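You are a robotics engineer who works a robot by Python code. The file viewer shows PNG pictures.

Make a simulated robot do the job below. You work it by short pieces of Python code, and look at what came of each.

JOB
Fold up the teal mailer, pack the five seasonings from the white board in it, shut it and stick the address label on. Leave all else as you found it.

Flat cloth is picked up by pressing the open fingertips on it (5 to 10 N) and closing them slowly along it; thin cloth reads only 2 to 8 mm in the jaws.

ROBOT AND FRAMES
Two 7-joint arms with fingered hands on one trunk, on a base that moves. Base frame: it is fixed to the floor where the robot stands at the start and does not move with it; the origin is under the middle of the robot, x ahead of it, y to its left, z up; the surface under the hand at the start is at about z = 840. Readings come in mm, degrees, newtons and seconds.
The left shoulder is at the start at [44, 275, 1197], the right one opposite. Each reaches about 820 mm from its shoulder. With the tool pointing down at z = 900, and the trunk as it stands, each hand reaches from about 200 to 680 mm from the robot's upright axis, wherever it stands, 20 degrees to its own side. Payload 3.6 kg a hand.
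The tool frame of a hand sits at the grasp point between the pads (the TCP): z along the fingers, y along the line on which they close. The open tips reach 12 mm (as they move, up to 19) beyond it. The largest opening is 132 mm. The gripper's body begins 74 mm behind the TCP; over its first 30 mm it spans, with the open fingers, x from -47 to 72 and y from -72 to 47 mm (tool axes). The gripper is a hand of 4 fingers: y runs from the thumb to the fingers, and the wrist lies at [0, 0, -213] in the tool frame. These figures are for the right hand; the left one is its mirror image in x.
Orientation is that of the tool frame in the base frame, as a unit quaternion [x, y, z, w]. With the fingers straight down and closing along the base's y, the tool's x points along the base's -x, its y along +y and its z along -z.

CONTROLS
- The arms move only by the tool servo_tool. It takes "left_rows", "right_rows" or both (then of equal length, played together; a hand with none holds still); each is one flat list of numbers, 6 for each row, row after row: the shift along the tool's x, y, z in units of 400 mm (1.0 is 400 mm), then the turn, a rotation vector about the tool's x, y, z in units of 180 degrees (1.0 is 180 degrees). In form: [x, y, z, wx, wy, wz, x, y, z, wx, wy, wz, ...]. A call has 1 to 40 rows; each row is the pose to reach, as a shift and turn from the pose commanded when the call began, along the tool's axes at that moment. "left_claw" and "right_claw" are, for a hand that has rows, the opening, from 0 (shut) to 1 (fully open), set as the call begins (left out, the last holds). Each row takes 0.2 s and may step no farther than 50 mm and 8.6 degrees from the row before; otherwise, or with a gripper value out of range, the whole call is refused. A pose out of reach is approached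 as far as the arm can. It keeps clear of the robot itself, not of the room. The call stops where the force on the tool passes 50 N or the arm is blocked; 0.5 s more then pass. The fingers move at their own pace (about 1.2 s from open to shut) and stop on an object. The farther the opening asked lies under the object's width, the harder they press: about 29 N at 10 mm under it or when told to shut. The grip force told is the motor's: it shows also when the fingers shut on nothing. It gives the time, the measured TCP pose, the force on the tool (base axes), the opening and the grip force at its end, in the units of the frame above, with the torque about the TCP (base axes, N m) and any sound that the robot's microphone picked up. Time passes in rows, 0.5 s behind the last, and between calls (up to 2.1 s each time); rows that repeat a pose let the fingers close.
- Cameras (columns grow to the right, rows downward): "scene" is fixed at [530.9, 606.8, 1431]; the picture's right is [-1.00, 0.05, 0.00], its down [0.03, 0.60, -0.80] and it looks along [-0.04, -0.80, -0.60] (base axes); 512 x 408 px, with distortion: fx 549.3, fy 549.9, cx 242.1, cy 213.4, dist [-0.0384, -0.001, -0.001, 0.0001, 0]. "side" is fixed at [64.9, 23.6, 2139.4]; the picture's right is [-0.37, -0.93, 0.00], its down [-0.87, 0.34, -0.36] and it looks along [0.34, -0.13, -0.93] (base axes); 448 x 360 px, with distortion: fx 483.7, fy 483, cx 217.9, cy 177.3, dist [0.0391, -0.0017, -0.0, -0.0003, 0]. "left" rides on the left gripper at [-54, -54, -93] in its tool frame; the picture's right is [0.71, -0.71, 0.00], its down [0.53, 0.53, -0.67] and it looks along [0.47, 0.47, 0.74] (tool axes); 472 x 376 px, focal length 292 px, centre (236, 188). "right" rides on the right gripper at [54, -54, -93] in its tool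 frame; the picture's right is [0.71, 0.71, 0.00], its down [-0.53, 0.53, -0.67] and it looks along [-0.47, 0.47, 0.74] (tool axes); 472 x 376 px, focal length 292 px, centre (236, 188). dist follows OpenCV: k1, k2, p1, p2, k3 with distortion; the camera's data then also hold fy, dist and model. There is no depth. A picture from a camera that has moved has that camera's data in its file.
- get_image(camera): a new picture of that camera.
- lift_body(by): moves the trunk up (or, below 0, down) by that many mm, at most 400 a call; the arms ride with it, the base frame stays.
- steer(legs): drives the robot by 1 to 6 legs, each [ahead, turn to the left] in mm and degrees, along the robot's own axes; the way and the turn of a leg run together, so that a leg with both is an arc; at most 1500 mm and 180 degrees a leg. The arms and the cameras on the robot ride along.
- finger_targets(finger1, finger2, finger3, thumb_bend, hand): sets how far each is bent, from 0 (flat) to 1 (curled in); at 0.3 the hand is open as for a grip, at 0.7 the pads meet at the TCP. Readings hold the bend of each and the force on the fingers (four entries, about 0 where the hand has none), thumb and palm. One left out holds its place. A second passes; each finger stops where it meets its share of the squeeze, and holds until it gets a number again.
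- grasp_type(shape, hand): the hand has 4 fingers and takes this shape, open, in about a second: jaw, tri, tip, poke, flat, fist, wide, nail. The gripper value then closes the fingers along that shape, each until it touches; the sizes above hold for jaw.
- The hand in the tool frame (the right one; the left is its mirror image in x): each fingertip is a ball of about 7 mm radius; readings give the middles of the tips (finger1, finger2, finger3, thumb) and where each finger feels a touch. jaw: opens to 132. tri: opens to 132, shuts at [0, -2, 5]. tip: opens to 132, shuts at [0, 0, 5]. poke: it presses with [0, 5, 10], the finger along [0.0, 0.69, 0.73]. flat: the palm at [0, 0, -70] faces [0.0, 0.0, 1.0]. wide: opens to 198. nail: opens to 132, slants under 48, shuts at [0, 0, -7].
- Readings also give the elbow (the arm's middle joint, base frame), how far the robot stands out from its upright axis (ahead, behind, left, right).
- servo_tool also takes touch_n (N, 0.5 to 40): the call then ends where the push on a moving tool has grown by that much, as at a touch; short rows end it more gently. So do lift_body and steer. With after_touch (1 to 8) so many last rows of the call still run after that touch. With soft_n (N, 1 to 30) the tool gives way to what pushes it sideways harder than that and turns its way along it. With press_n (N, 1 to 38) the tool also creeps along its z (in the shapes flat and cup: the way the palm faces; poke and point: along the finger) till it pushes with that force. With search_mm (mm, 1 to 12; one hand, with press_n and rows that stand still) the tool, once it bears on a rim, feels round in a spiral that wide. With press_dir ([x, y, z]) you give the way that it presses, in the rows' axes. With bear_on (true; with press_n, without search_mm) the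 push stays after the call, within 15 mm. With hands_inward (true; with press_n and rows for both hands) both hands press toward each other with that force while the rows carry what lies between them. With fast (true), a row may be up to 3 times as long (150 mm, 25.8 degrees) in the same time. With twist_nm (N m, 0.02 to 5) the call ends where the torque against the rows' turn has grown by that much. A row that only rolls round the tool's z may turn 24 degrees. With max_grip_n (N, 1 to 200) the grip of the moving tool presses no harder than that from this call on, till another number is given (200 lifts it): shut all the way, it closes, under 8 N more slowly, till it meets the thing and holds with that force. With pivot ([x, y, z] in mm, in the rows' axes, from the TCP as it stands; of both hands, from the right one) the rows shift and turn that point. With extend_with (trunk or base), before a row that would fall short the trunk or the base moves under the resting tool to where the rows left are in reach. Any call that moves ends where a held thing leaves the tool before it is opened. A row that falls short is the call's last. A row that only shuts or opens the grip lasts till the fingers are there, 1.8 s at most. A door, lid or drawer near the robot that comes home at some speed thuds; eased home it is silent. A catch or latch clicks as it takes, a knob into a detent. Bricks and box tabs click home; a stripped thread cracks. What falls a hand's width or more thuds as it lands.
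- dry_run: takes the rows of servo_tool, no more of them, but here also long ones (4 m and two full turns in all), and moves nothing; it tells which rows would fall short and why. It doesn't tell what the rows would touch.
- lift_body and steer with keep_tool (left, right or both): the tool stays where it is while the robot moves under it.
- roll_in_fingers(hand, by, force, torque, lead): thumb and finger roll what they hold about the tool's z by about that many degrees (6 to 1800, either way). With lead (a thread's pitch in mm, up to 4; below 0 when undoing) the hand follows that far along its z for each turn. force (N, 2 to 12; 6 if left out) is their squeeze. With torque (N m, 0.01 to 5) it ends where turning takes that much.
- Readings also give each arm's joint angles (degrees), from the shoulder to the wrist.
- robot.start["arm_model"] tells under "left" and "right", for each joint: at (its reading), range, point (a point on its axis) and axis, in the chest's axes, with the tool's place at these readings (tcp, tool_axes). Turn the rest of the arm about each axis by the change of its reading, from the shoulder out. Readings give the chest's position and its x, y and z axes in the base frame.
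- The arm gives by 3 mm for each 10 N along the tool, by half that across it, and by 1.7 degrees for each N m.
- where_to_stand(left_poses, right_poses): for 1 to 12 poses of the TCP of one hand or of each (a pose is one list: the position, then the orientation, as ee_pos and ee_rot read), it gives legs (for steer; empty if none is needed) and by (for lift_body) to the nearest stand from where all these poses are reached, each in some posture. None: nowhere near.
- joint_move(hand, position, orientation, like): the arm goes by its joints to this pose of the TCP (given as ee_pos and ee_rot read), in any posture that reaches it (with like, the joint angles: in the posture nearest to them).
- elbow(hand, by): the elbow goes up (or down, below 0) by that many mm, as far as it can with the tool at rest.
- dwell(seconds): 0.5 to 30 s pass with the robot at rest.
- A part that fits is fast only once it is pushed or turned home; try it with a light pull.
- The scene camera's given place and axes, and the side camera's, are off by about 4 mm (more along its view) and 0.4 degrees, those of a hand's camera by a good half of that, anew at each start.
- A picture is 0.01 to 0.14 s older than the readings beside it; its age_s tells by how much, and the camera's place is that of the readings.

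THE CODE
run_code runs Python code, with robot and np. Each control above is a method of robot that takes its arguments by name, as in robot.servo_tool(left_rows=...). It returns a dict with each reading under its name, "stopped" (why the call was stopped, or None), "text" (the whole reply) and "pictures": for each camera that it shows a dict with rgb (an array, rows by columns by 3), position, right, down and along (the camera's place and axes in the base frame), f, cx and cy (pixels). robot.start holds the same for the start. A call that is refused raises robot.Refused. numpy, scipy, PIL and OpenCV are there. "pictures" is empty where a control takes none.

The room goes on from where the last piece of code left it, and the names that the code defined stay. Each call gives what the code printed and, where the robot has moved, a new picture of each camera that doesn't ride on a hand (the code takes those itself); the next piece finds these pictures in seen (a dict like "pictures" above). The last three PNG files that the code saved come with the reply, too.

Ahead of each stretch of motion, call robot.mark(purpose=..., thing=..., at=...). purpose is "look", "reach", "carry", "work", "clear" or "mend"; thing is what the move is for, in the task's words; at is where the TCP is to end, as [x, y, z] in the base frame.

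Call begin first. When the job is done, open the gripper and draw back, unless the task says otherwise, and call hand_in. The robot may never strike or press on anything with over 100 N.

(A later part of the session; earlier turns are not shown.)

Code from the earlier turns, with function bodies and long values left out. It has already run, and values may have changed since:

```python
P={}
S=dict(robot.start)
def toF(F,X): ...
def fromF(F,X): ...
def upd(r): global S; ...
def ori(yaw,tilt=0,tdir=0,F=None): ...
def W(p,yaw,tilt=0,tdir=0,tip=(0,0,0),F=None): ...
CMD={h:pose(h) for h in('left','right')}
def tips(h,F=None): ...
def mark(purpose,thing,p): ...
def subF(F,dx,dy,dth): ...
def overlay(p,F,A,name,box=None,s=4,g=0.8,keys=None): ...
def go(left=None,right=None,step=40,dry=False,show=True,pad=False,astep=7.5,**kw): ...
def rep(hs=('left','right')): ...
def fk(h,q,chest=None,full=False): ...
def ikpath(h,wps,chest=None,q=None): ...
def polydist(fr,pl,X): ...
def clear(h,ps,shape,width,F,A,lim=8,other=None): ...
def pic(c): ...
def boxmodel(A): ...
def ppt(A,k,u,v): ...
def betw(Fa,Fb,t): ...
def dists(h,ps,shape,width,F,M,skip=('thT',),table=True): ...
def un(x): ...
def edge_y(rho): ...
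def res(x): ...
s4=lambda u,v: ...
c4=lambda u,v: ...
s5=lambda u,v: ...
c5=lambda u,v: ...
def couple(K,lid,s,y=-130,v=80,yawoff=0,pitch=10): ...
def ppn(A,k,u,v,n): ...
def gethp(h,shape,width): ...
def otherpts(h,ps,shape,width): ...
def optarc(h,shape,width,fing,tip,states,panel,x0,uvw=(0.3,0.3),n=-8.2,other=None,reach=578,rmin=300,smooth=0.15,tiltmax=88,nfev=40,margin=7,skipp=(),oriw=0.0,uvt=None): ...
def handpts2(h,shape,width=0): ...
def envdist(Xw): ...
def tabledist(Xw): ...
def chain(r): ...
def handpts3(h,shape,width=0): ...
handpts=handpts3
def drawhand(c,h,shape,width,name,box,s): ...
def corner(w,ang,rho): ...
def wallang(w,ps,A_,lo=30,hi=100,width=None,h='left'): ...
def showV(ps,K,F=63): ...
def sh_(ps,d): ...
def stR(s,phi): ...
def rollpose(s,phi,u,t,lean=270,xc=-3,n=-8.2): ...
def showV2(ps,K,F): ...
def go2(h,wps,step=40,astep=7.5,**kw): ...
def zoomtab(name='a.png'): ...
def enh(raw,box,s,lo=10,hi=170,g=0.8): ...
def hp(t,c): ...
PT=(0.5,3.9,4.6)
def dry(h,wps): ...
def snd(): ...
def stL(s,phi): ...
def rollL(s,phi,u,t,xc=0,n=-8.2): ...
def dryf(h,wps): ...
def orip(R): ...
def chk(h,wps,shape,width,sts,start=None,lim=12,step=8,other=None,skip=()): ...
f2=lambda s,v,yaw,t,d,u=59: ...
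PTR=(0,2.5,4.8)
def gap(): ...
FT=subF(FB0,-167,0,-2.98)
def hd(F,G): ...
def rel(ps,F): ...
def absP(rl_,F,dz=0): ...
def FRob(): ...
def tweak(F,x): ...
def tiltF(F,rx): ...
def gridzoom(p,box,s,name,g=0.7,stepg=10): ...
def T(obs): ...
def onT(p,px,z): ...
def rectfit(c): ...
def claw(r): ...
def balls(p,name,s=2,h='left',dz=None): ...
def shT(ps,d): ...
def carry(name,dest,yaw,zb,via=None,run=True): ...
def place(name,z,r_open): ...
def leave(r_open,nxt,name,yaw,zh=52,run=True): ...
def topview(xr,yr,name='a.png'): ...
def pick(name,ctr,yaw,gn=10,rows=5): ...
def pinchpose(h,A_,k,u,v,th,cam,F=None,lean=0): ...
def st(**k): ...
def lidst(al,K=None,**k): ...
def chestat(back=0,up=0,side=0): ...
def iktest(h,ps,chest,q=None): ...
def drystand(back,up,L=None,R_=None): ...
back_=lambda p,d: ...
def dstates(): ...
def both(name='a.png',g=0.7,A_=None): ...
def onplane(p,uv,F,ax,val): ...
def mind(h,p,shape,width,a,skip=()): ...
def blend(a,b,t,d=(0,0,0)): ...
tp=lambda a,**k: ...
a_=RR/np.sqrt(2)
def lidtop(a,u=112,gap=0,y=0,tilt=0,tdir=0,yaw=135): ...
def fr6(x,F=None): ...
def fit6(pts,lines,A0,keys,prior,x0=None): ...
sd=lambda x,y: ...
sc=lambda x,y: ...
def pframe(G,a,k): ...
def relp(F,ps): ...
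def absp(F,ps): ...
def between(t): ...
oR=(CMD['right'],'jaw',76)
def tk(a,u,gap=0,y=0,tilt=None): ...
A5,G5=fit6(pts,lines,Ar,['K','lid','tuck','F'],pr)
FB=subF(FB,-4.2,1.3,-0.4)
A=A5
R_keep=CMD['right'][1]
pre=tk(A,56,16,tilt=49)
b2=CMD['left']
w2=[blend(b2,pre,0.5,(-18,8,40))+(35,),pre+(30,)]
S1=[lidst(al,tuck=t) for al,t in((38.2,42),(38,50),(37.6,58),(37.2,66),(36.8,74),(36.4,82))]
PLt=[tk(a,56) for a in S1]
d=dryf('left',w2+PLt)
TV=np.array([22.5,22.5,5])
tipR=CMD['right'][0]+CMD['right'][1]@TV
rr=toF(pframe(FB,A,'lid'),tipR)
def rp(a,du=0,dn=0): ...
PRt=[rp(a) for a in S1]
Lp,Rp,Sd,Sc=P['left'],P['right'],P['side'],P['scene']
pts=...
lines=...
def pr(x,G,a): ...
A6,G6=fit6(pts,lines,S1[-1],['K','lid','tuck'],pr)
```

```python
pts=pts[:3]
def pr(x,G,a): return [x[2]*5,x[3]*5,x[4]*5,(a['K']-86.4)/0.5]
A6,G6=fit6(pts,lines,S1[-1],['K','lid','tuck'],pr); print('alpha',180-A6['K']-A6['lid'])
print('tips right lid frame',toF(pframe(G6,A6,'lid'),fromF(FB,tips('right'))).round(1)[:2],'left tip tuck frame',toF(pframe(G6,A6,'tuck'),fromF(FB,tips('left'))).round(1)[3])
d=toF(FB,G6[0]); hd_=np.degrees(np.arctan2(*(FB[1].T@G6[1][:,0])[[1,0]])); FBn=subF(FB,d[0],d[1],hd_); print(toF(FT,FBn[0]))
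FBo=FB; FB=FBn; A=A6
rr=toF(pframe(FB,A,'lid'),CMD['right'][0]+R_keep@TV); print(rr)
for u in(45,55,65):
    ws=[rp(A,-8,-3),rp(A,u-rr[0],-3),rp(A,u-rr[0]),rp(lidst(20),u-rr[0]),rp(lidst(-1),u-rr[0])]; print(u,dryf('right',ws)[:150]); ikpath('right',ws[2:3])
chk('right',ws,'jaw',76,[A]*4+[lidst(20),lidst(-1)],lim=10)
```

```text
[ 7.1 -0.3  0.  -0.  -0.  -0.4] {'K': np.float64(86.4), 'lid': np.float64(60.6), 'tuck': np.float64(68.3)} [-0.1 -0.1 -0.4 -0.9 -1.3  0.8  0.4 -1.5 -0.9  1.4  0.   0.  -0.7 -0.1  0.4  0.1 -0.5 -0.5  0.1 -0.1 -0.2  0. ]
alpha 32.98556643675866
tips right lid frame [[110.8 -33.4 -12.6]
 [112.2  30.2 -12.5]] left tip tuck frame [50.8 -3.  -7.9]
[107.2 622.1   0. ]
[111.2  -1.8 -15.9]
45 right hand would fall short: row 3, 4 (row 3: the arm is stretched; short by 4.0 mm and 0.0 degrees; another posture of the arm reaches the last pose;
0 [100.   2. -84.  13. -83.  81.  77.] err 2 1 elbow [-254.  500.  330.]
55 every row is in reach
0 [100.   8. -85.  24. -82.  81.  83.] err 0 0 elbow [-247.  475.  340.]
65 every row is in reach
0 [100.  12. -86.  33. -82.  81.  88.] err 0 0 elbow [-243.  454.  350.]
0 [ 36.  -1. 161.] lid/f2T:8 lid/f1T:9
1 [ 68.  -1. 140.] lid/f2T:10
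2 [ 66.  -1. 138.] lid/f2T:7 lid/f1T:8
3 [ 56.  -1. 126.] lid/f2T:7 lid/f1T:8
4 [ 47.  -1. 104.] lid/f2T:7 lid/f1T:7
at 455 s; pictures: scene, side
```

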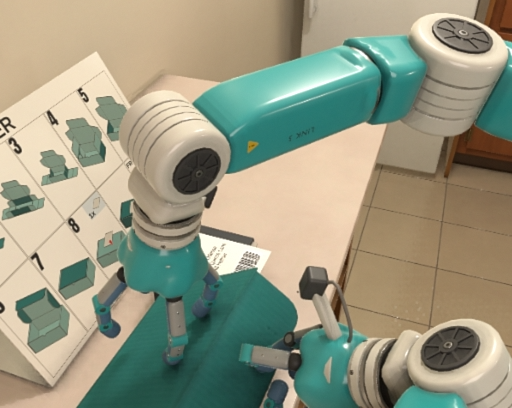

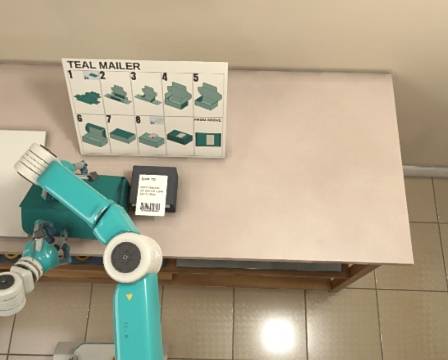

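```python
DU=57-rr[0]
mark('reach','lid of the mailer',rp(A,DU,2.5)[0]); go(right=[rp(A,-10,-1.5),rp(A,DU+6,-1.5),rp(A,DU,0.5),rp(A,DU,2.6)],step=25); print(S['left_finger forces'])
tl=toF(pframe(FB,A,'tuck'),CMD['left'][0]+CMD['left'][1]@np.array(PT)); print(tl)
def tk2(a,du=0,dn=0):
    ph=a['tuck']; al=180-a['K']-a['lid']; t=min(51+(ph-al-13)*9/63,60)
    R=ori(113,t,164); return (fromF(pframe(FB,a,'tuck'),tl+[du,0,dn])-R@np.array(PT),R)
print(np.round(orip(CMD['left'][1])),np.round(orip(tk2(A)[1])))
```

```text
t 456.7 stopped None
right tcpB [ 67.7  -0.1 127.8] F_B [0.4 0.5 2. ] w 75.3 ff [0.0, 1.6, 0.0, 0.1, 0.1, 0.0] err [-3.5  0.9 -3.6] roterr [ 0.1  0.2 -0.2]
   tips [[38.3, -33.0, 116.8], [37.1, 30.6, 117.5], [98.2, 32.6, 128.5], [99.7, -30.9, 128.6]] q [99.0, 9.7, -82.8, 29.2, -84.6, 81.2, 86.1]
  >> right_touch: [-, [4.1, 45.1, 13.0], -, -]
[0.0, 0.1, 0.0, 0.0, 2.9, 0.0]
[54.  -0.3 -5.4]
[113.  56. 164.] [113.  54. 164.]
at 457 s; pictures: scene, side
```

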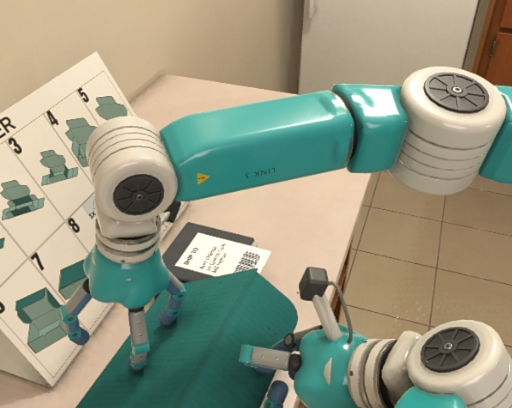

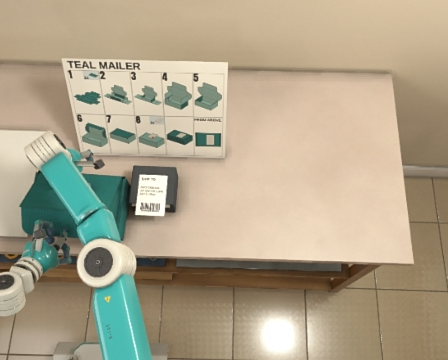

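```python
S2=[lidst(al,tuck=t) for al,t in((33.4,73),(33.9,78),(34.4,83),(34.8,88))]
PL2=[tk2(a) for a in S2]
mark('work','tuck flap of the mailer',PL2[-1][0]); go(left=PL2); rep(['right'])
pic('side');pic('scene'); both(A_=S2[-1])
overlay(P['side'],FB,S2[-1],'c.png',(0,160,160,270),8); overlay(P['scene'],FB,S2[-1],'b.png',(60,200,360,408),4)
```

```text
t 457.8 stopped None
left tcpB [-83.7  -3.3 129.8] F_B [-4.6 -0.8  2.4] w 0.0 ff [0.0, 0.1, 0.0, 0.0, 4.3, 0.0] err [-2.7 -1.   0.8] roterr [0.2 0.5 0.4]
   tips [[-94.5, 12.4, 157.6], [-107.6, 18.7, 135.5], [-116.8, -6.2, 132.4], [-80.3, -3.7, 126.1]] q [73.5, 24.6, -71.5, 115.8, -160.2, 87.7, 31.3]
  >> left_touch: [-, -, -, [-0.2, 1.2, 11.5]]
t 457.8 stopped None
right tcpB [ 69.7  -0.6 128.3] F_B [ 1.6 -0.   1.4] w 75.5 ff [0.6, 1.5, 0.0, 0.1, 0.1, 0.1] err [-1.5  0.4 -3.1] roterr [-0.   0.2 -0.2]
   tips [[40.1, -32.2, 118.2], [39.2, 30.1, 118.0], [100.2, 32.1, 128.9], [101.7, -31.4, 129.1]] q [99.0, 9.7, -82.8, 29.1, -84.7, 81.2, 86.1]
  >> right_touch: [[45.4, 3.9, 12.5], [4.2, 45.5, 12.4], -, -]
at 458 s; pictures: scene, side, a.png, c.png, b.png
```

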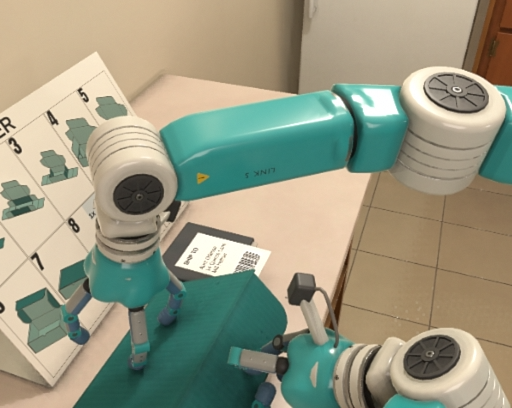

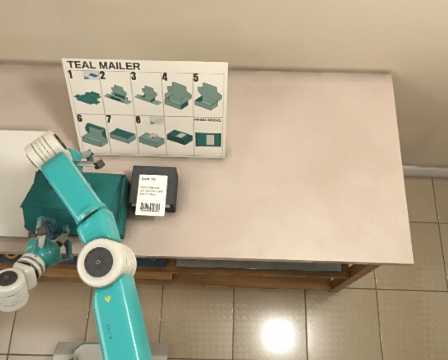

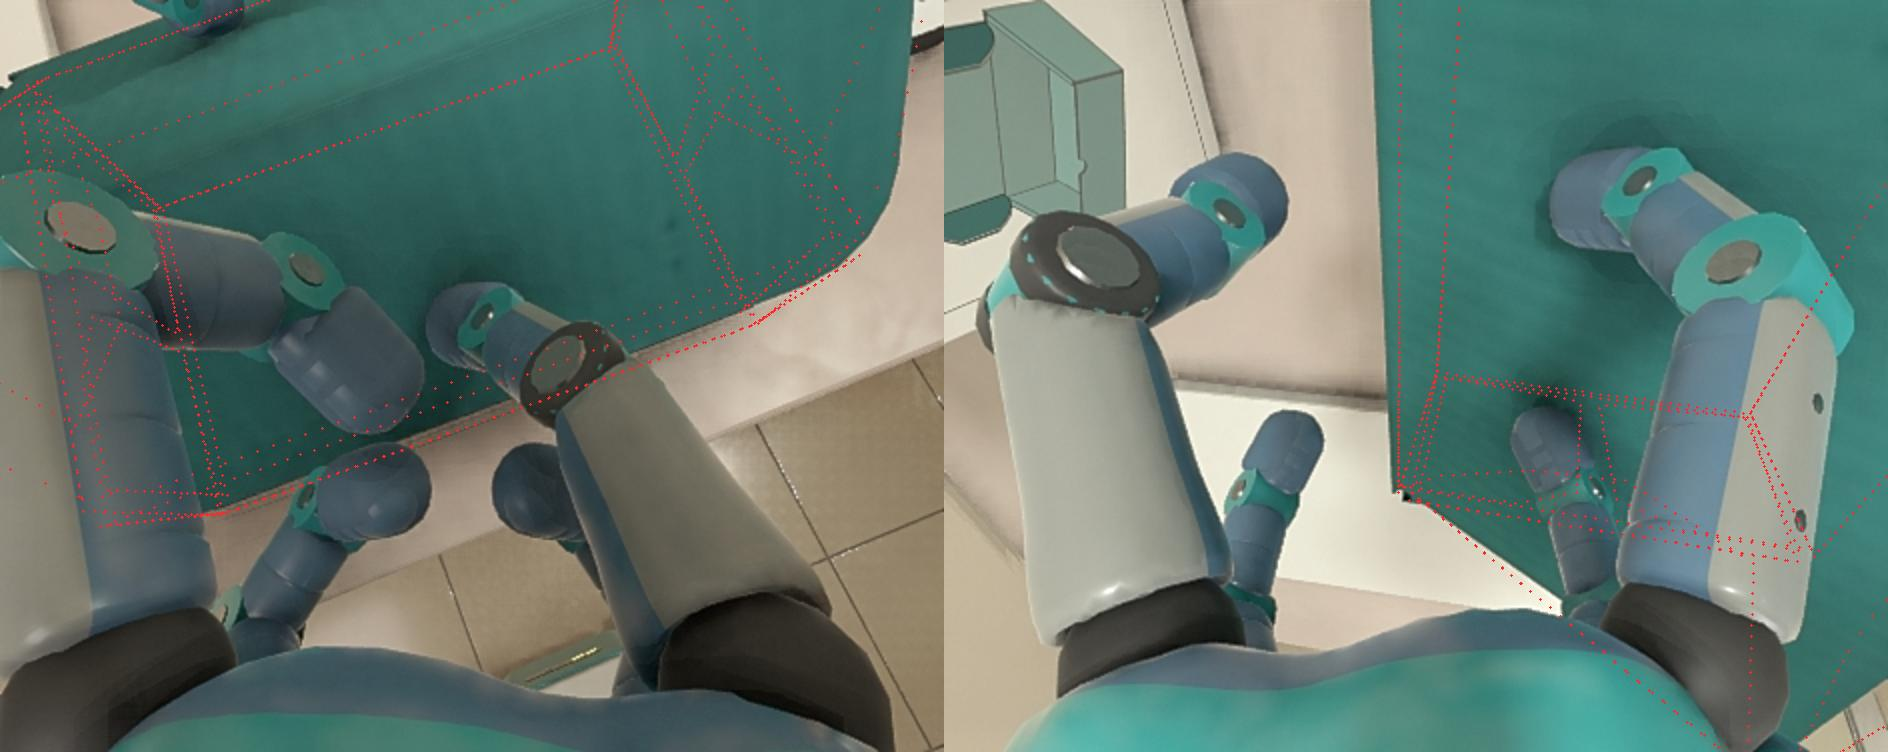

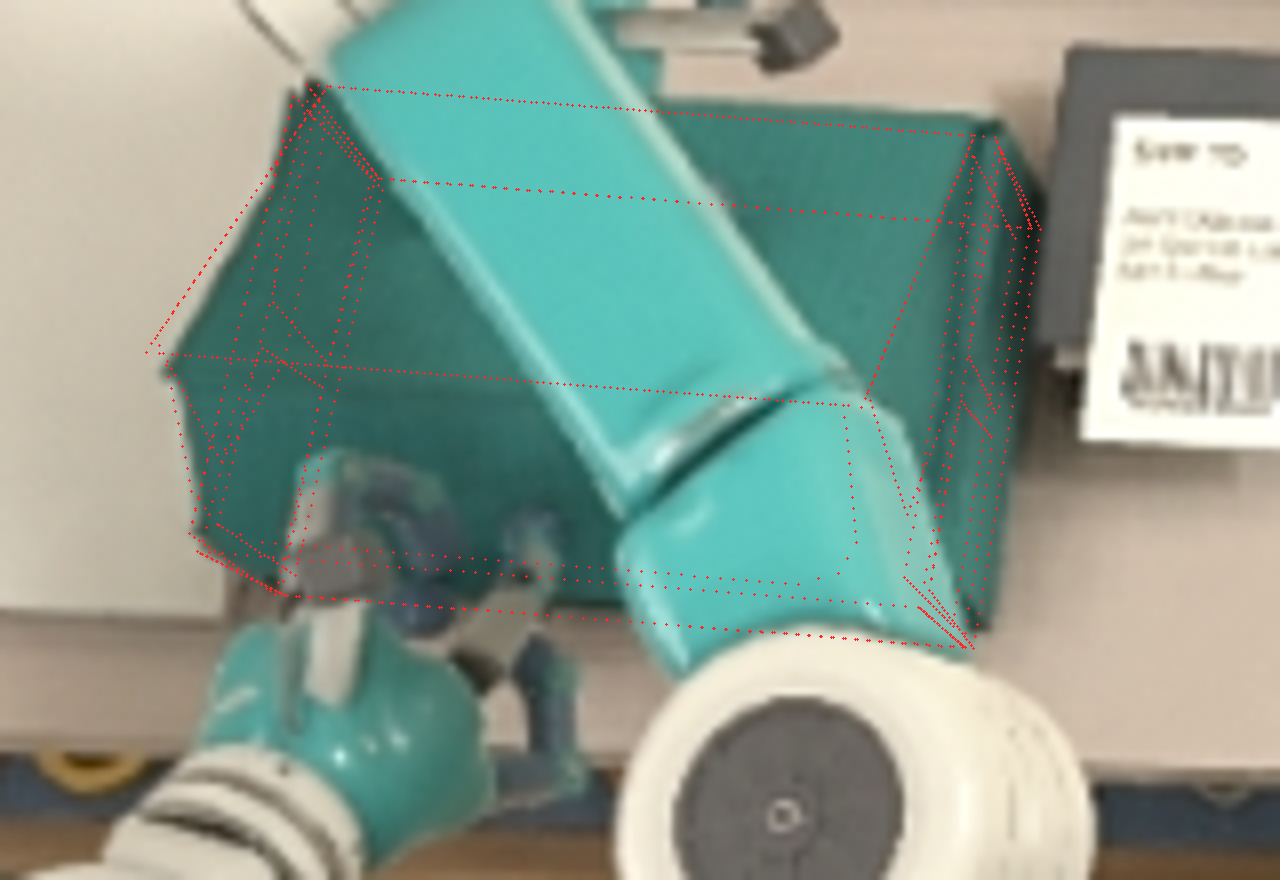

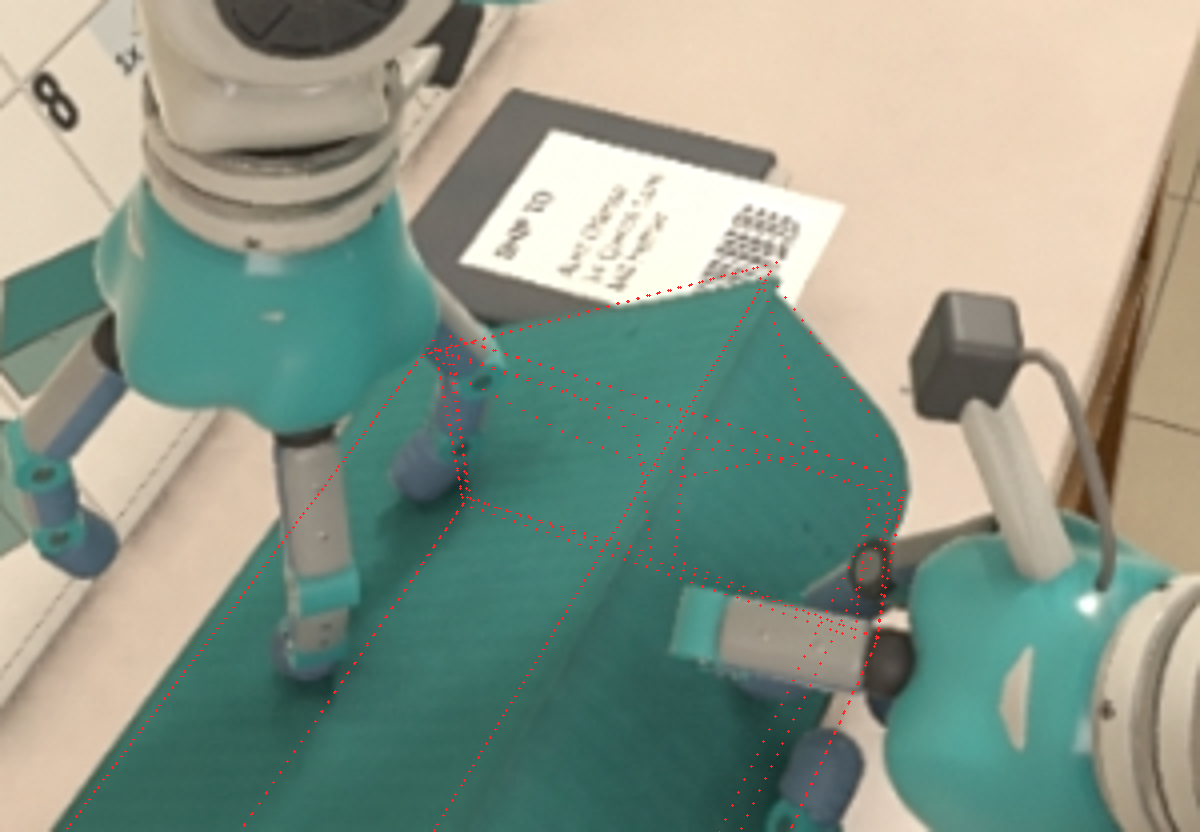

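```python
Lp,Rp,Sd,Sc=P['left'],P['right'],P['side'],P['scene']
pts=[(Sd,'lid',0,-110,sd(978,118)),(Sd,'tuck',0,110,sd(163,375)),(Sc,'tuck',0,-110,sc(780,280)),(Sd,'base',-76.5,-120,sd(987,628)),(Sd,'K',77.5,117,sd(305,78))]
lines=[(Sc,'lid',(0,-100),(0,60),sc(50,832)),(Sc,'lid',(0,-100),(0,60),sc(278,522)),(Sc,'tuck',(71.5,-80),(71.5,60),sc(897,535)),(Sc,'tuck',(71.5,-80),(71.5,60),sc(820,715)),(Rp,'lid',(0,-20),(0,100),np.array([213.5,0])),(Rp,'lid',(0,-20),(0,100),np.array([224,240])),
(Sd,'F',(0,-80),(0,60),sd(600,604)),
(Lp,'tuck',(71.5,-80),(71.5,60),np.array([110,254])),(Lp,'tuck',(71.5,-80),(71.5,60),np.array([380,151])),(Lp,'tuck',(0,-104.5),(53,-104.5),np.array([453,30])),(Lp,'tuck',(0,-50),(0,50),np.array([160,55]))]
def pr(x,G,a): return [x[2]*2,x[3]*5,x[4]*3,(a['K']-86.4)/1.0]
A7,G7=fit6(pts,lines,S2[-1],['K','lid','tuck'],pr); print('alpha',180-A7['K']-A7['lid'])
print('tips right lid frame',toF(pframe(G7,A7,'lid'),fromF(FB,tips('right'))).round(1)[:2],'left tip tuck frame',toF(pframe(G7,A7,'tuck'),fromF(FB,tips('left'))).round(1)[3])
print('tuck edge',ppt(A7,'tuck',71.5,0).round(1),'wall top',ppt(A7,'F',77,0).round(1))
overlay(Sd,G7,A7,'c.png',(0,160,160,270),8); overlay(Sc,G7,A7,'b.png',(60,200,360,408),4); overlay(Lp,G7,A7,'a.png',(0,0,472,376),2,g=0.6)
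```

```text
[ 5.3  0.8 -0.   0.  -0.   1.1] {'K': np.float64(86.5), 'lid': np.float64(62.5), 'tuck': np.float64(75.5)} [-0.8 -0.3 -1.  -1.  -2.5  0.4 -1.  -0.1 -0.4 -0.2  0.   0.3  1.2  2.  -0.4  0.4 -0.1  0.2 -0.8 -1.  -0.9 -0.1  0.2 -0.   0.1]
alpha 31.036167090098694
tips right lid frame [[ 60.7 -33.5  -9.6]
 [ 60.3  28.8  -9.5]] left tip tuck frame [48.4 -2.8 -5.9]
tuck edge [-97.9   0.  105.8] wall top [-81.9   0.   78.2]
at 458 s; pictures: c.png, b.png, a.png
```

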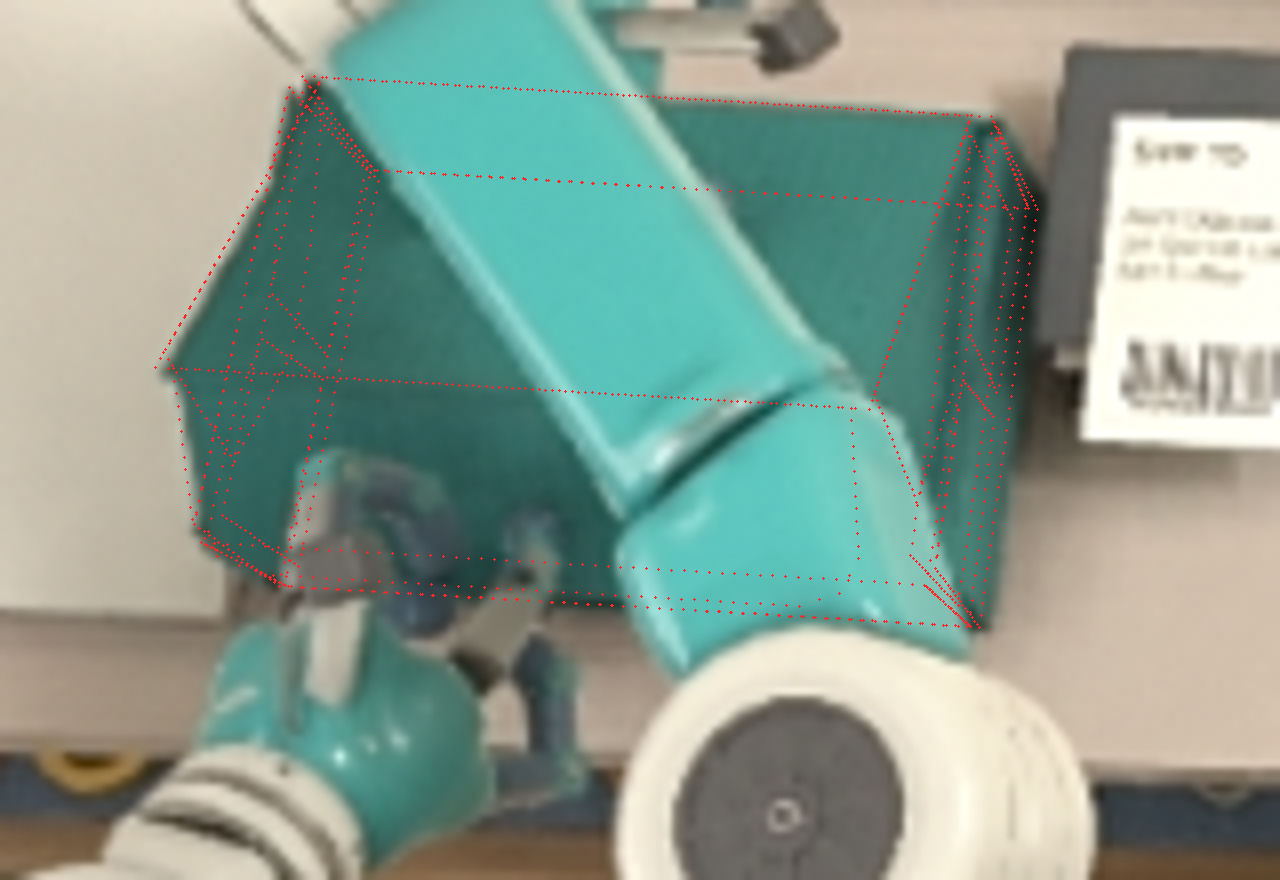

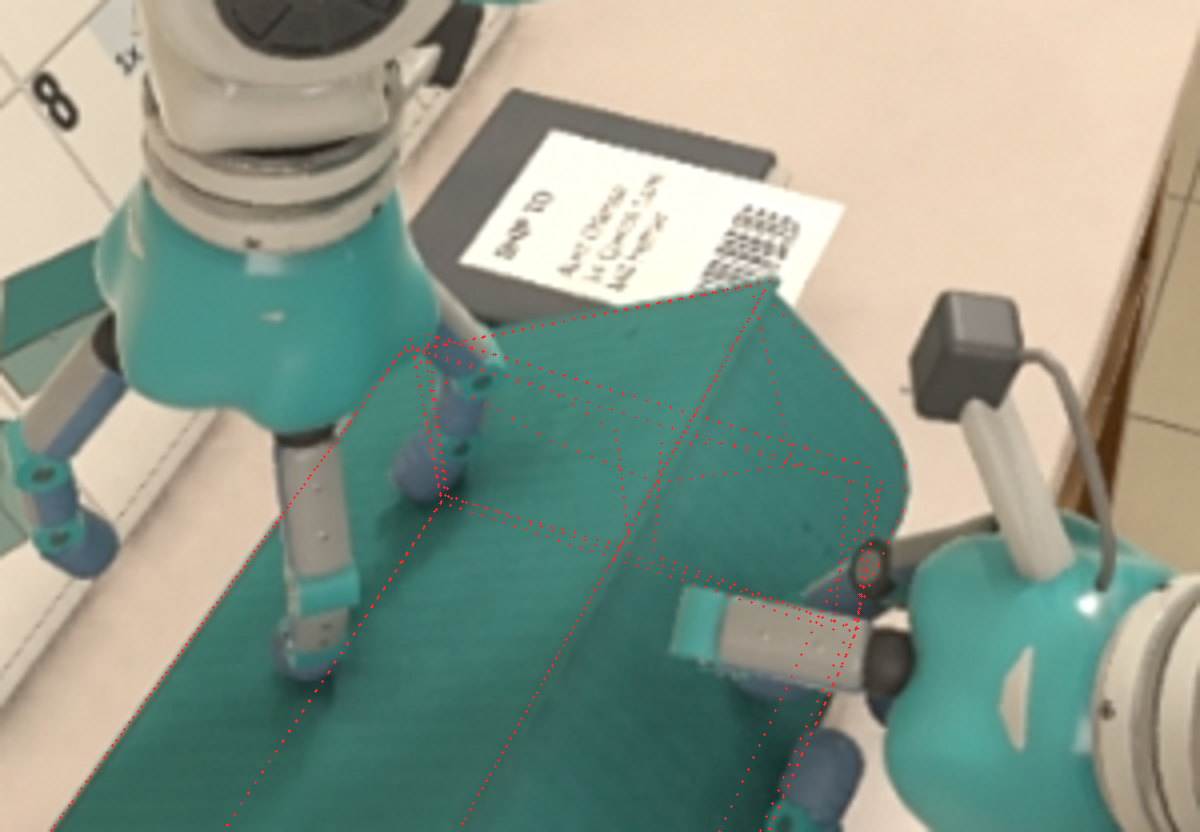

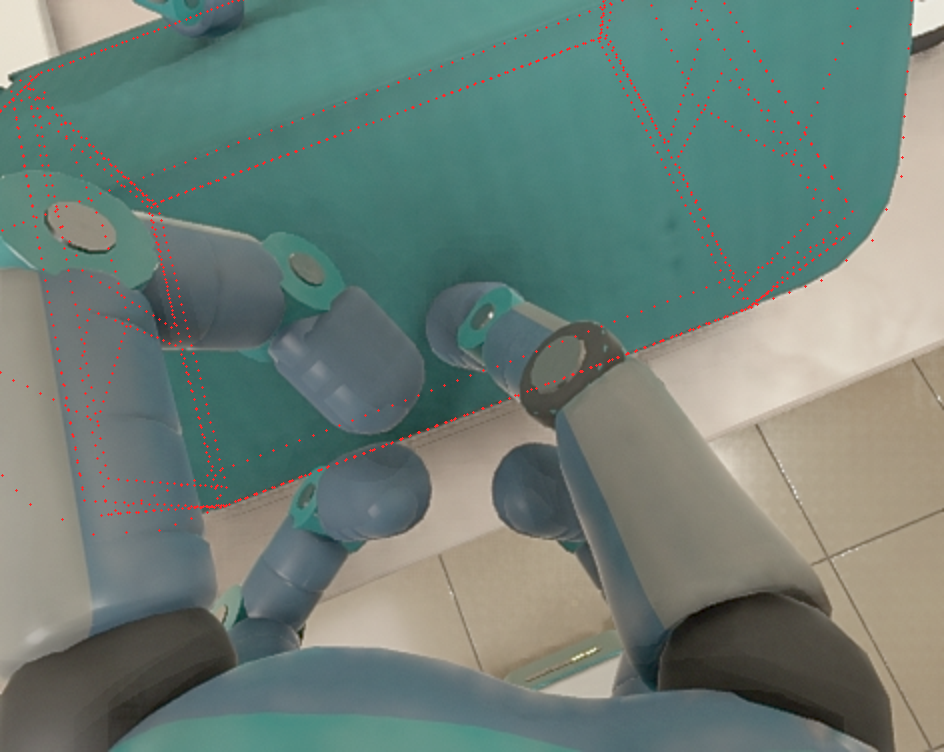

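```python
def adopt(G,a):
    global FB,A,tl,rr
    d=toF(FB,G[0]); h_=np.degrees(np.arctan2(*(FB[1].T@G[1][:,0])[[1,0]])); FB=subF(FB,d[0],d[1],h_); A=dict(a)
    tl=toF(pframe(FB,A,'tuck'),CMD['left'][0]+CMD['left'][1]@np.array(PT)); rr=toF(pframe(FB,A,'lid'),CMD['right'][0]+R_keep@TV); print('FB',toF(FT,FB[0]).round(1),'tl',tl.round(1),'rr',rr.round(1))
adopt(G7,A7)
def tk2(a,du=0,dn=0):
    R=CMD['left'][1]; return (fromF(pframe(FB,a,'tuck'),tl+[du,0,dn])-R@np.array(PT),R)
S2=[lidst(al,tuck=t) for al,t in((31.4,80),(31.8,84),(32.1,88),(32.4,92))]
PL2=[tk2(a) for a in S2]; print(toF(FB,PL2[-1][0])-toF(FB,CMD['left'][0]),dryf('left',PL2))
mark('work','tuck flap of the mailer',PL2[-1][0]); go(left=PL2); rep(['right'])
pic('side');pic('scene'); both(A_=S2[-1],g=0.6)
overlay(P['side'],FB,S2[-1],'c.png',(0,160,160,270),8); overlay(P['scene'],FB,S2[-1],'b.png',(60,200,360,408),4)
```

```text
FB [112.5 622.6   0. ] tl [48.3  0.5 -2.9] rr [ 61.   -3.3 -12.5]
[11.4 -0.  -5.4] every row is in reach
t 459.1 stopped None
left tcpB [-76.9  -1.2 124.2] F_B [-2.5 -0.6  1.2] w 0.0 ff [0.0, 0.0, 0.0, 0.1, 2.4, 0.0] err [-2.   0.2  0.6] roterr [0.1 0.3 0.4]
   tips [[-87.4, 14.7, 152.0], [-100.3, 21.3, 129.8], [-110.1, -3.5, 126.7], [-72.2, -3.7, 121.7]] q [73.1, 24.8, -71.7, 113.5, -160.7, 85.2, 30.6]
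  >> left_touch: [-, -, -, [3.9, -1.0, 14.0]]
t 459.1 stopped None
right tcpB [ 63.9  -2.5 128.1] F_B [ 1.6 -0.4  2.8] w 76.4 ff [0.7, 1.0, 0.1, 0.1, 0.0, 0.0] err [-2.   0.5 -3.3] roterr [ 0.1  0.3 -0.1]
   tips [[34.6, -34.7, 117.1], [33.0, 30.4, 117.1], [95.0, 29.6, 128.7], [95.4, -33.9, 128.9]] q [99.0, 9.7, -82.8, 29.2, -84.6, 81.3, 86.1]
  >> right_touch: [[44.9, 3.8, 13.1], [3.8, 46.5, 13.7], -, -]
at 459 s; pictures: scene, side, a.png, c.png, b.png
```

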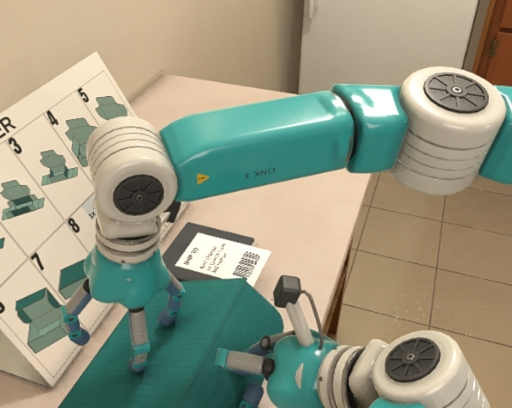

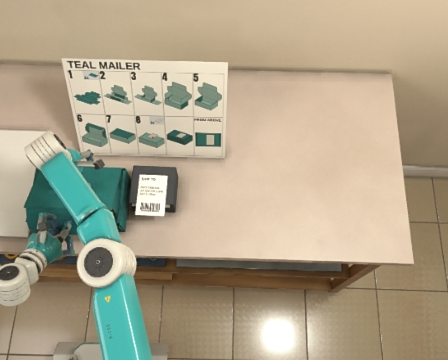

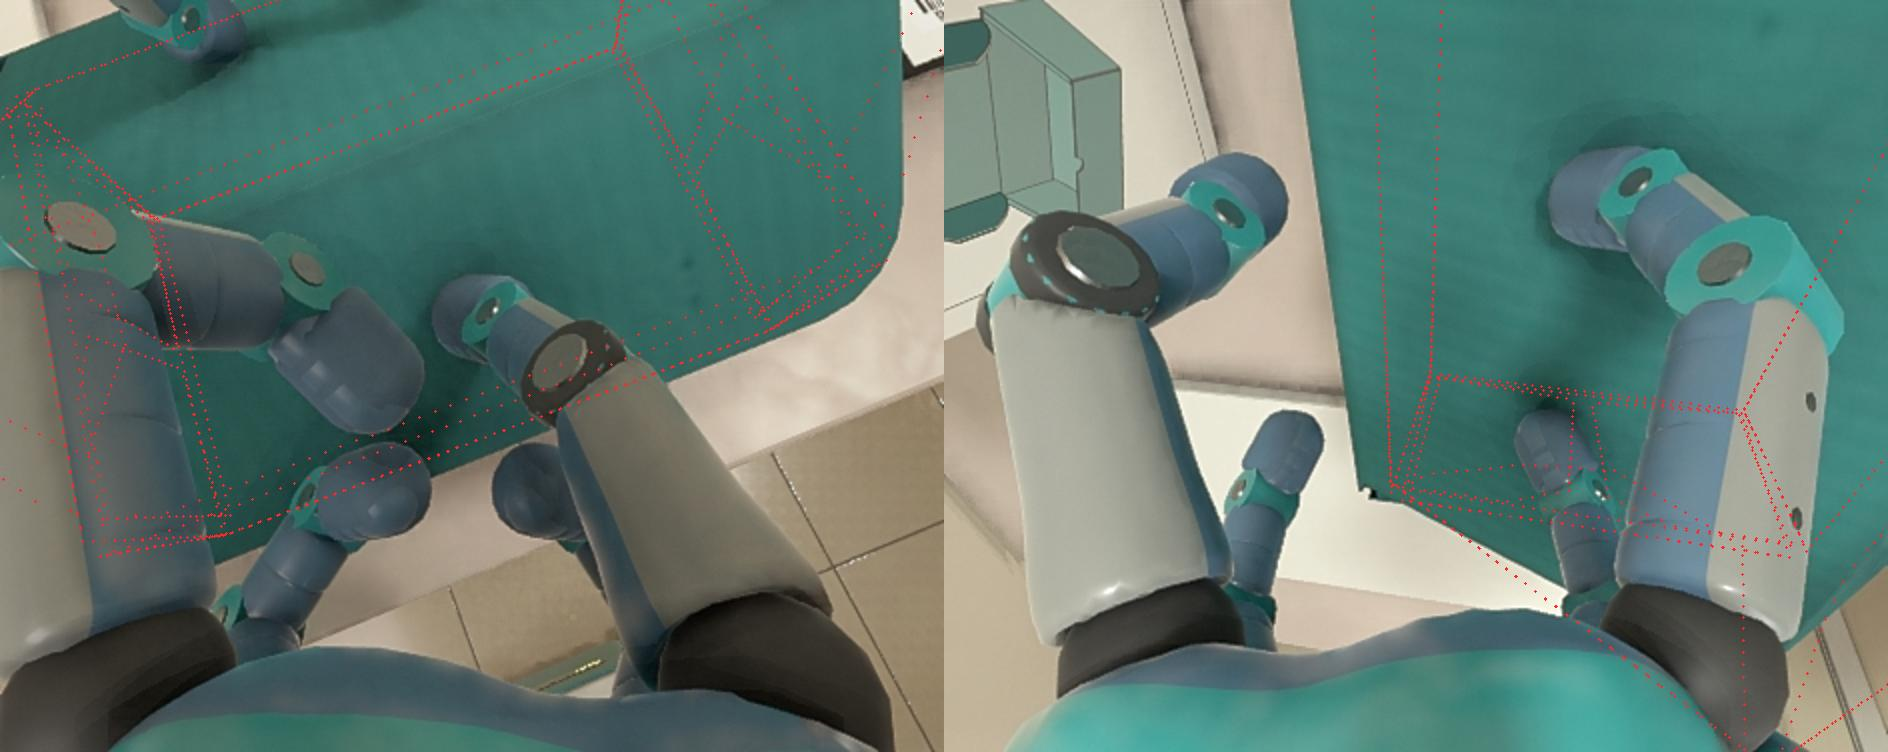

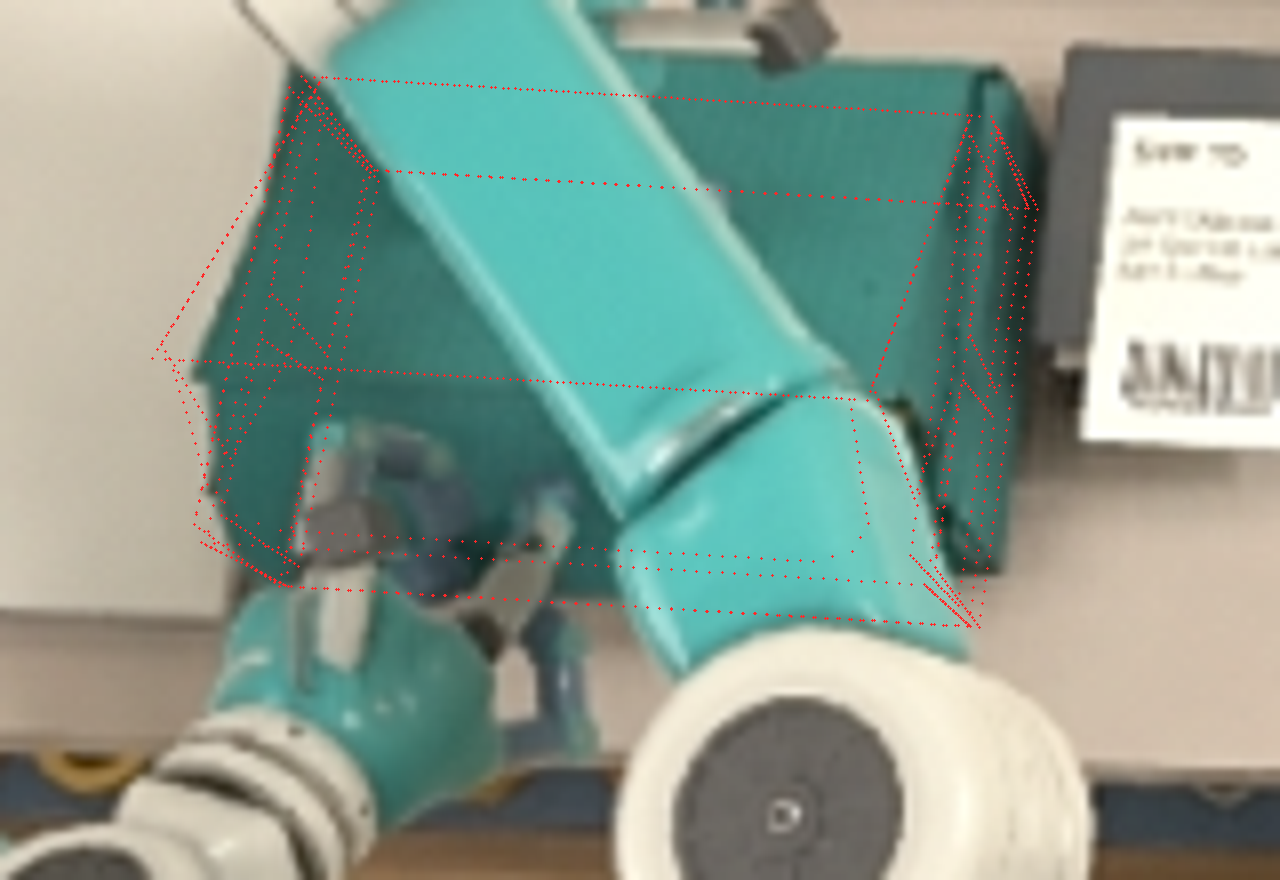

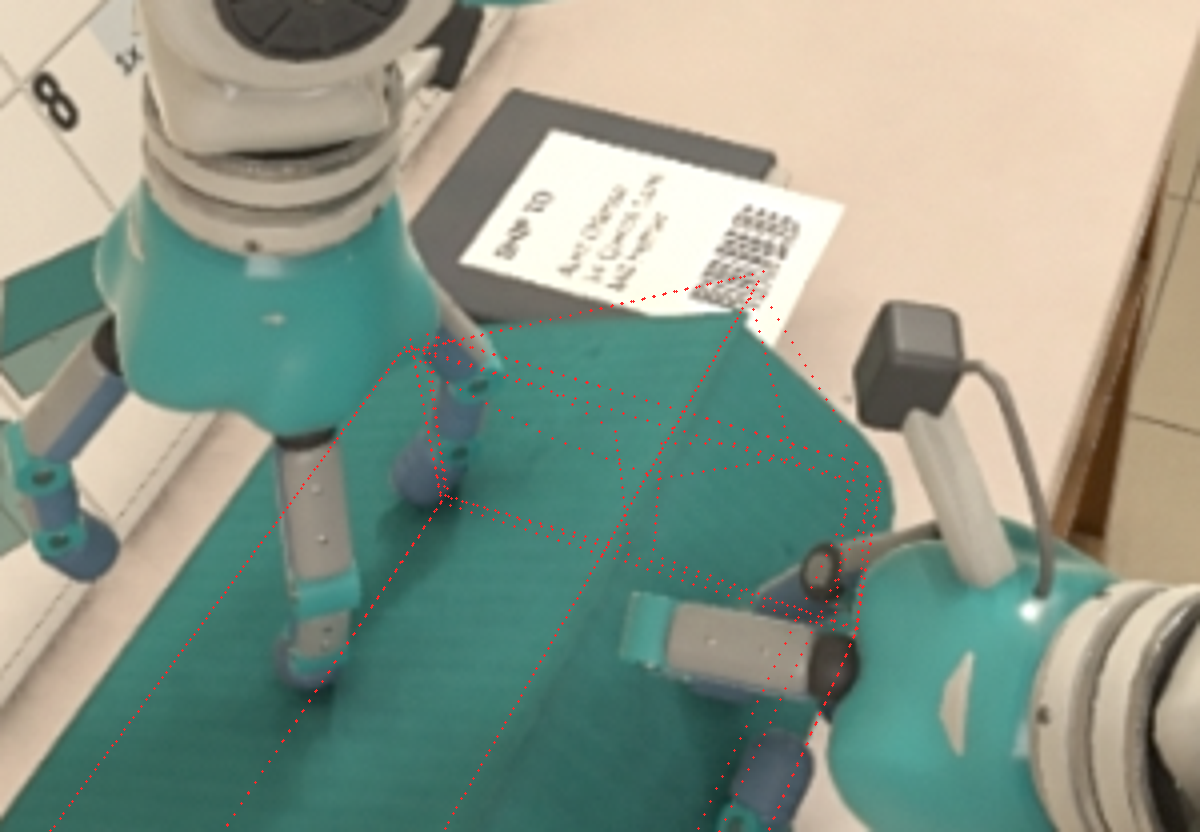

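```python
Lp,Rp,Sd,Sc=P['left'],P['right'],P['side'],P['scene']
pts=[(Sd,'lid',0,-110,sd(982,67)),(Sd,'tuck',0,110,sd(192,376)),(Sc,'tuck',0,-110,sc(745,315)),(Sd,'base',-76.5,-120,sd(997,573)),(Rp,'K',77.5,117,np.array([207,245.5]))]
lines=[(Sc,'lid',(0,-100),(0,60),sc(0,826)),(Sc,'lid',(0,-100),(0,60),sc(272,455)),(Sc,'tuck',(71.5,-80),(71.5,60),sc(888,540)),(Sc,'tuck',(71.5,-80),(71.5,60),sc(818,712)),(Rp,'lid',(0,-20),(0,100),np.array([174,0])),(Rp,'lid',(0,-20),(0,100),np.array([205,230])),
(Sd,'tuck',(71.5,-80),(71.5,60),sd(600,598)),
(Lp,'tuck',(71.5,-80),(71.5,60),np.array([115,281])),(Lp,'tuck',(71.5,-80),(71.5,60),np.array([380,173])),(Lp,'tuck',(0,-104.5),(53,-104.5),np.array([451,50])),(Lp,'tuck',(0,-50),(0,50),np.array([200,76]))]
def pr(x,G,a): return [x[2]*2,x[3]*5,x[4]*3,(a['K']-86.4)/1.0]
A8,G8=fit6(pts,lines,lidst(22,tuck=62),['K','lid','tuck'],pr,x0=[18,0,0,0,0,0]); print('alpha',180-A8['K']-A8['lid'])
print('tips right lid frame',toF(pframe(G8,A8,'lid'),fromF(FB,tips('right'))).round(1)[:2],'left tip tuck frame',toF(pframe(G8,A8,'tuck'),fromF(FB,tips('left'))).round(1)[3])
print('tuck edge',ppt(A8,'tuck',71.5,0).round(1),'wall top',ppt(A8,'F',77,0).round(1)); adopt(G8,A8)
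overlay(Sd,FB,A,'c.png',(0,150,160,260),8); overlay(Sc,FB,A,'b.png',(30,200,330,408),4)
```

```text
[16.6  0.1 -0.   0.1  0.   1.3] {'K': np.float64(86.4), 'lid': np.float64(70.1), 'tuck': np.float64(60.9)} [-1.1 -0.5 -0.9 -0.9 -1.7 -0.3 -0.7 -0.   0.4 -0.4  1.3  1.7  0.8  1.1 -0.7 -0.4  0.4  0.4 -0.8 -0.5 -0.9 -0.1  0.4  0.   0. ]
alpha 23.47319741571056
tips right lid frame [[ 74.2 -35.   -9.7]
 [ 74.2  30.1  -9.6]] left tip tuck frame [36.4 -1.6 -7. ]
tuck edge [-112.5    0.    94.8] wall top [-81.9   0.   78.2]
FB [129.1 622.3   0. ] tl [37.9  2.5 -4.3] rr [ 74.2  -3.8 -13.7]
at 459 s; pictures: c.png, b.png
```

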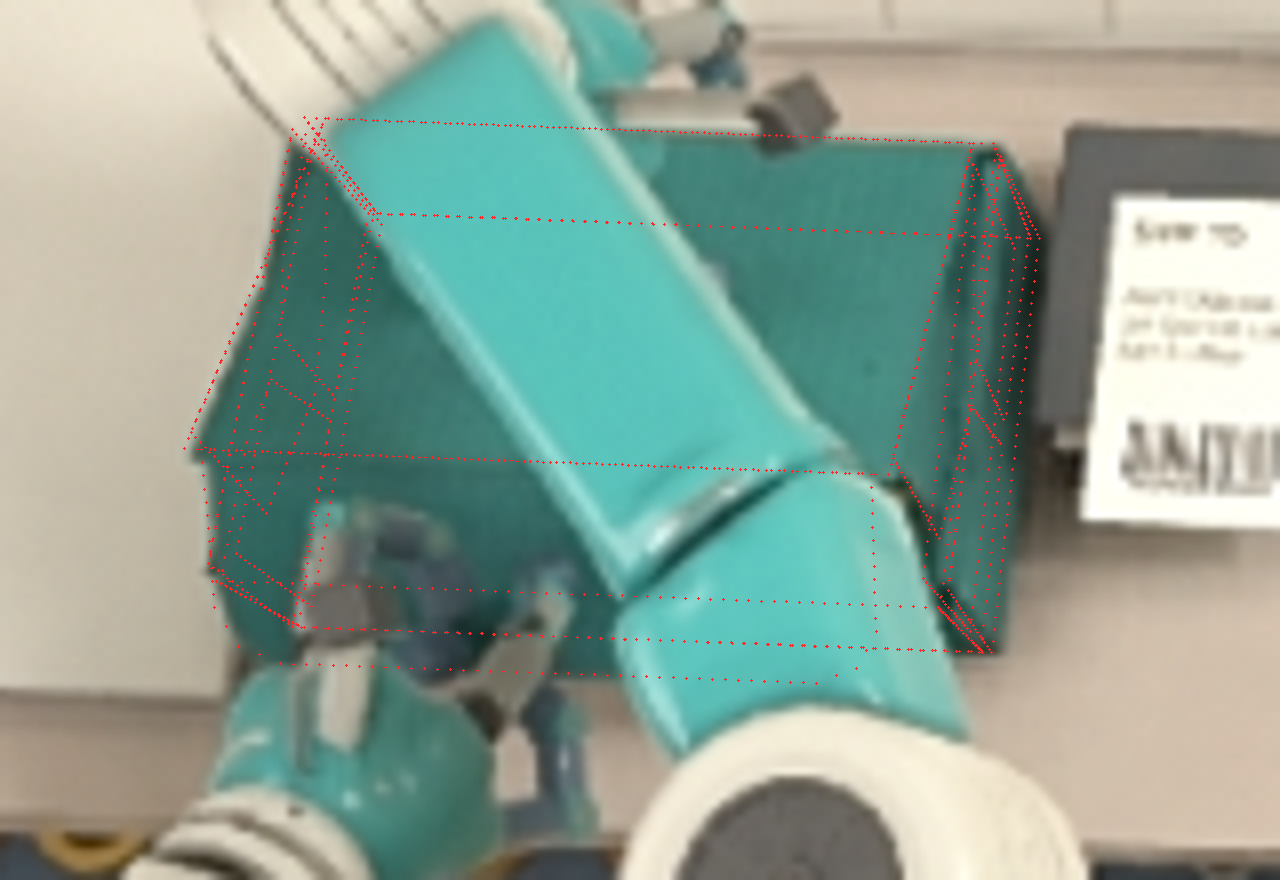

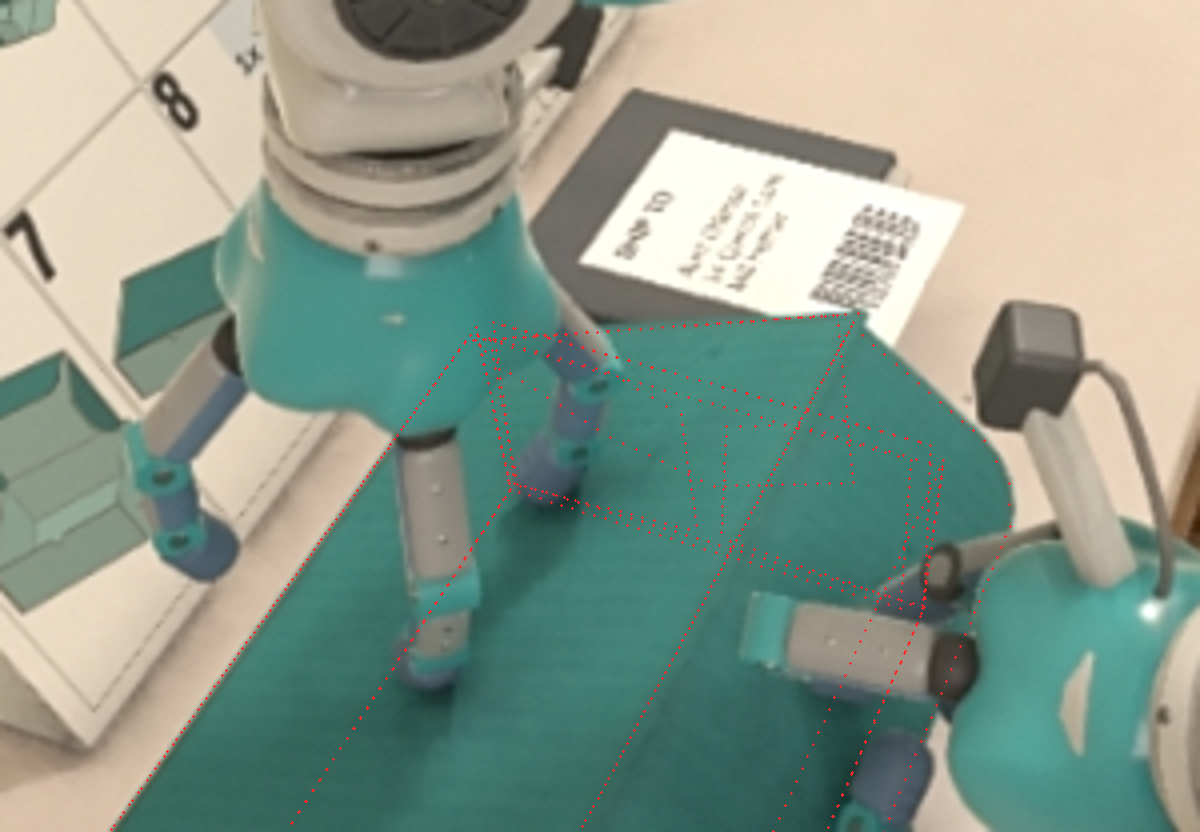

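```python
def envclear(h,ps,shape,width):
    names,X,rad=handpts(h,shape,width); Q=toF(FT,X@ps[1].T+ps[0])
    def bx(lo,hi): return np.linalg.norm(np.maximum(np.maximum(np.array(lo)-Q,Q-np.array(hi)),0),axis=1)-rad
    d1=bx((105,358,0),(228,487,76)); d2=bx((78,386,73),(190,464,77))
    n=np.array([-268,0,145.]); n/=np.linalg.norm(n); ds=np.hypot(np.maximum((Q-[262,0,0])@n,0),np.maximum(Q[:,1]-652,0))-rad
    return {k:(round(float(d.min())),names[d.argmin()]) for k,d in(('disp',d1),('label',d2),('stand',ds))}
Sb=[lidst(39,tuck=45)]
res_=[]
shd=fk('right',S['right_joint angles'],None,True)[2][1]
for yb in(-30,):
  for yaw in range(60,300,15):
    for tilt in(20,30,40,50,60):
      for tdir in range(240,341,15):
        ps=W(ppn(A,'K',66,yb,-8.35),yaw,tilt,tdir,tip=PTR)
        names,X,rad=handpts('right','poke',0); XF=toF(FB,X@ps[1].T+ps[0]); M=boxmodel(Sb[0]); nt=np.array(names)!='thT'
        d=np.min([polydist(*M[k],XF)-rad for k in('K','lid','sR','rR','dR')],0); dm=d[nt&(np.array(names)!='thc')].min(); dc=d[np.array(names)=='thc'].min()
        e=envclear('right',ps,'poke',0); em=min(v[0] for v in e.values()); reach=np.linalg.norm(ps[0]-213*ps[1][:,2]-shd)
        if dm>7 and dc>3 and d.min()>-1.5 and em>14: res_.append((round(reach),yaw,tilt,tdir,round(dm),round(dc),em))
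for r_ in sorted(res_)[:25]: print(r_)
print(toF(FT,shd))
```

```text
[-401.4  372.1  321.2]
at 459 s; pictures: none, as the robot has not moved
```

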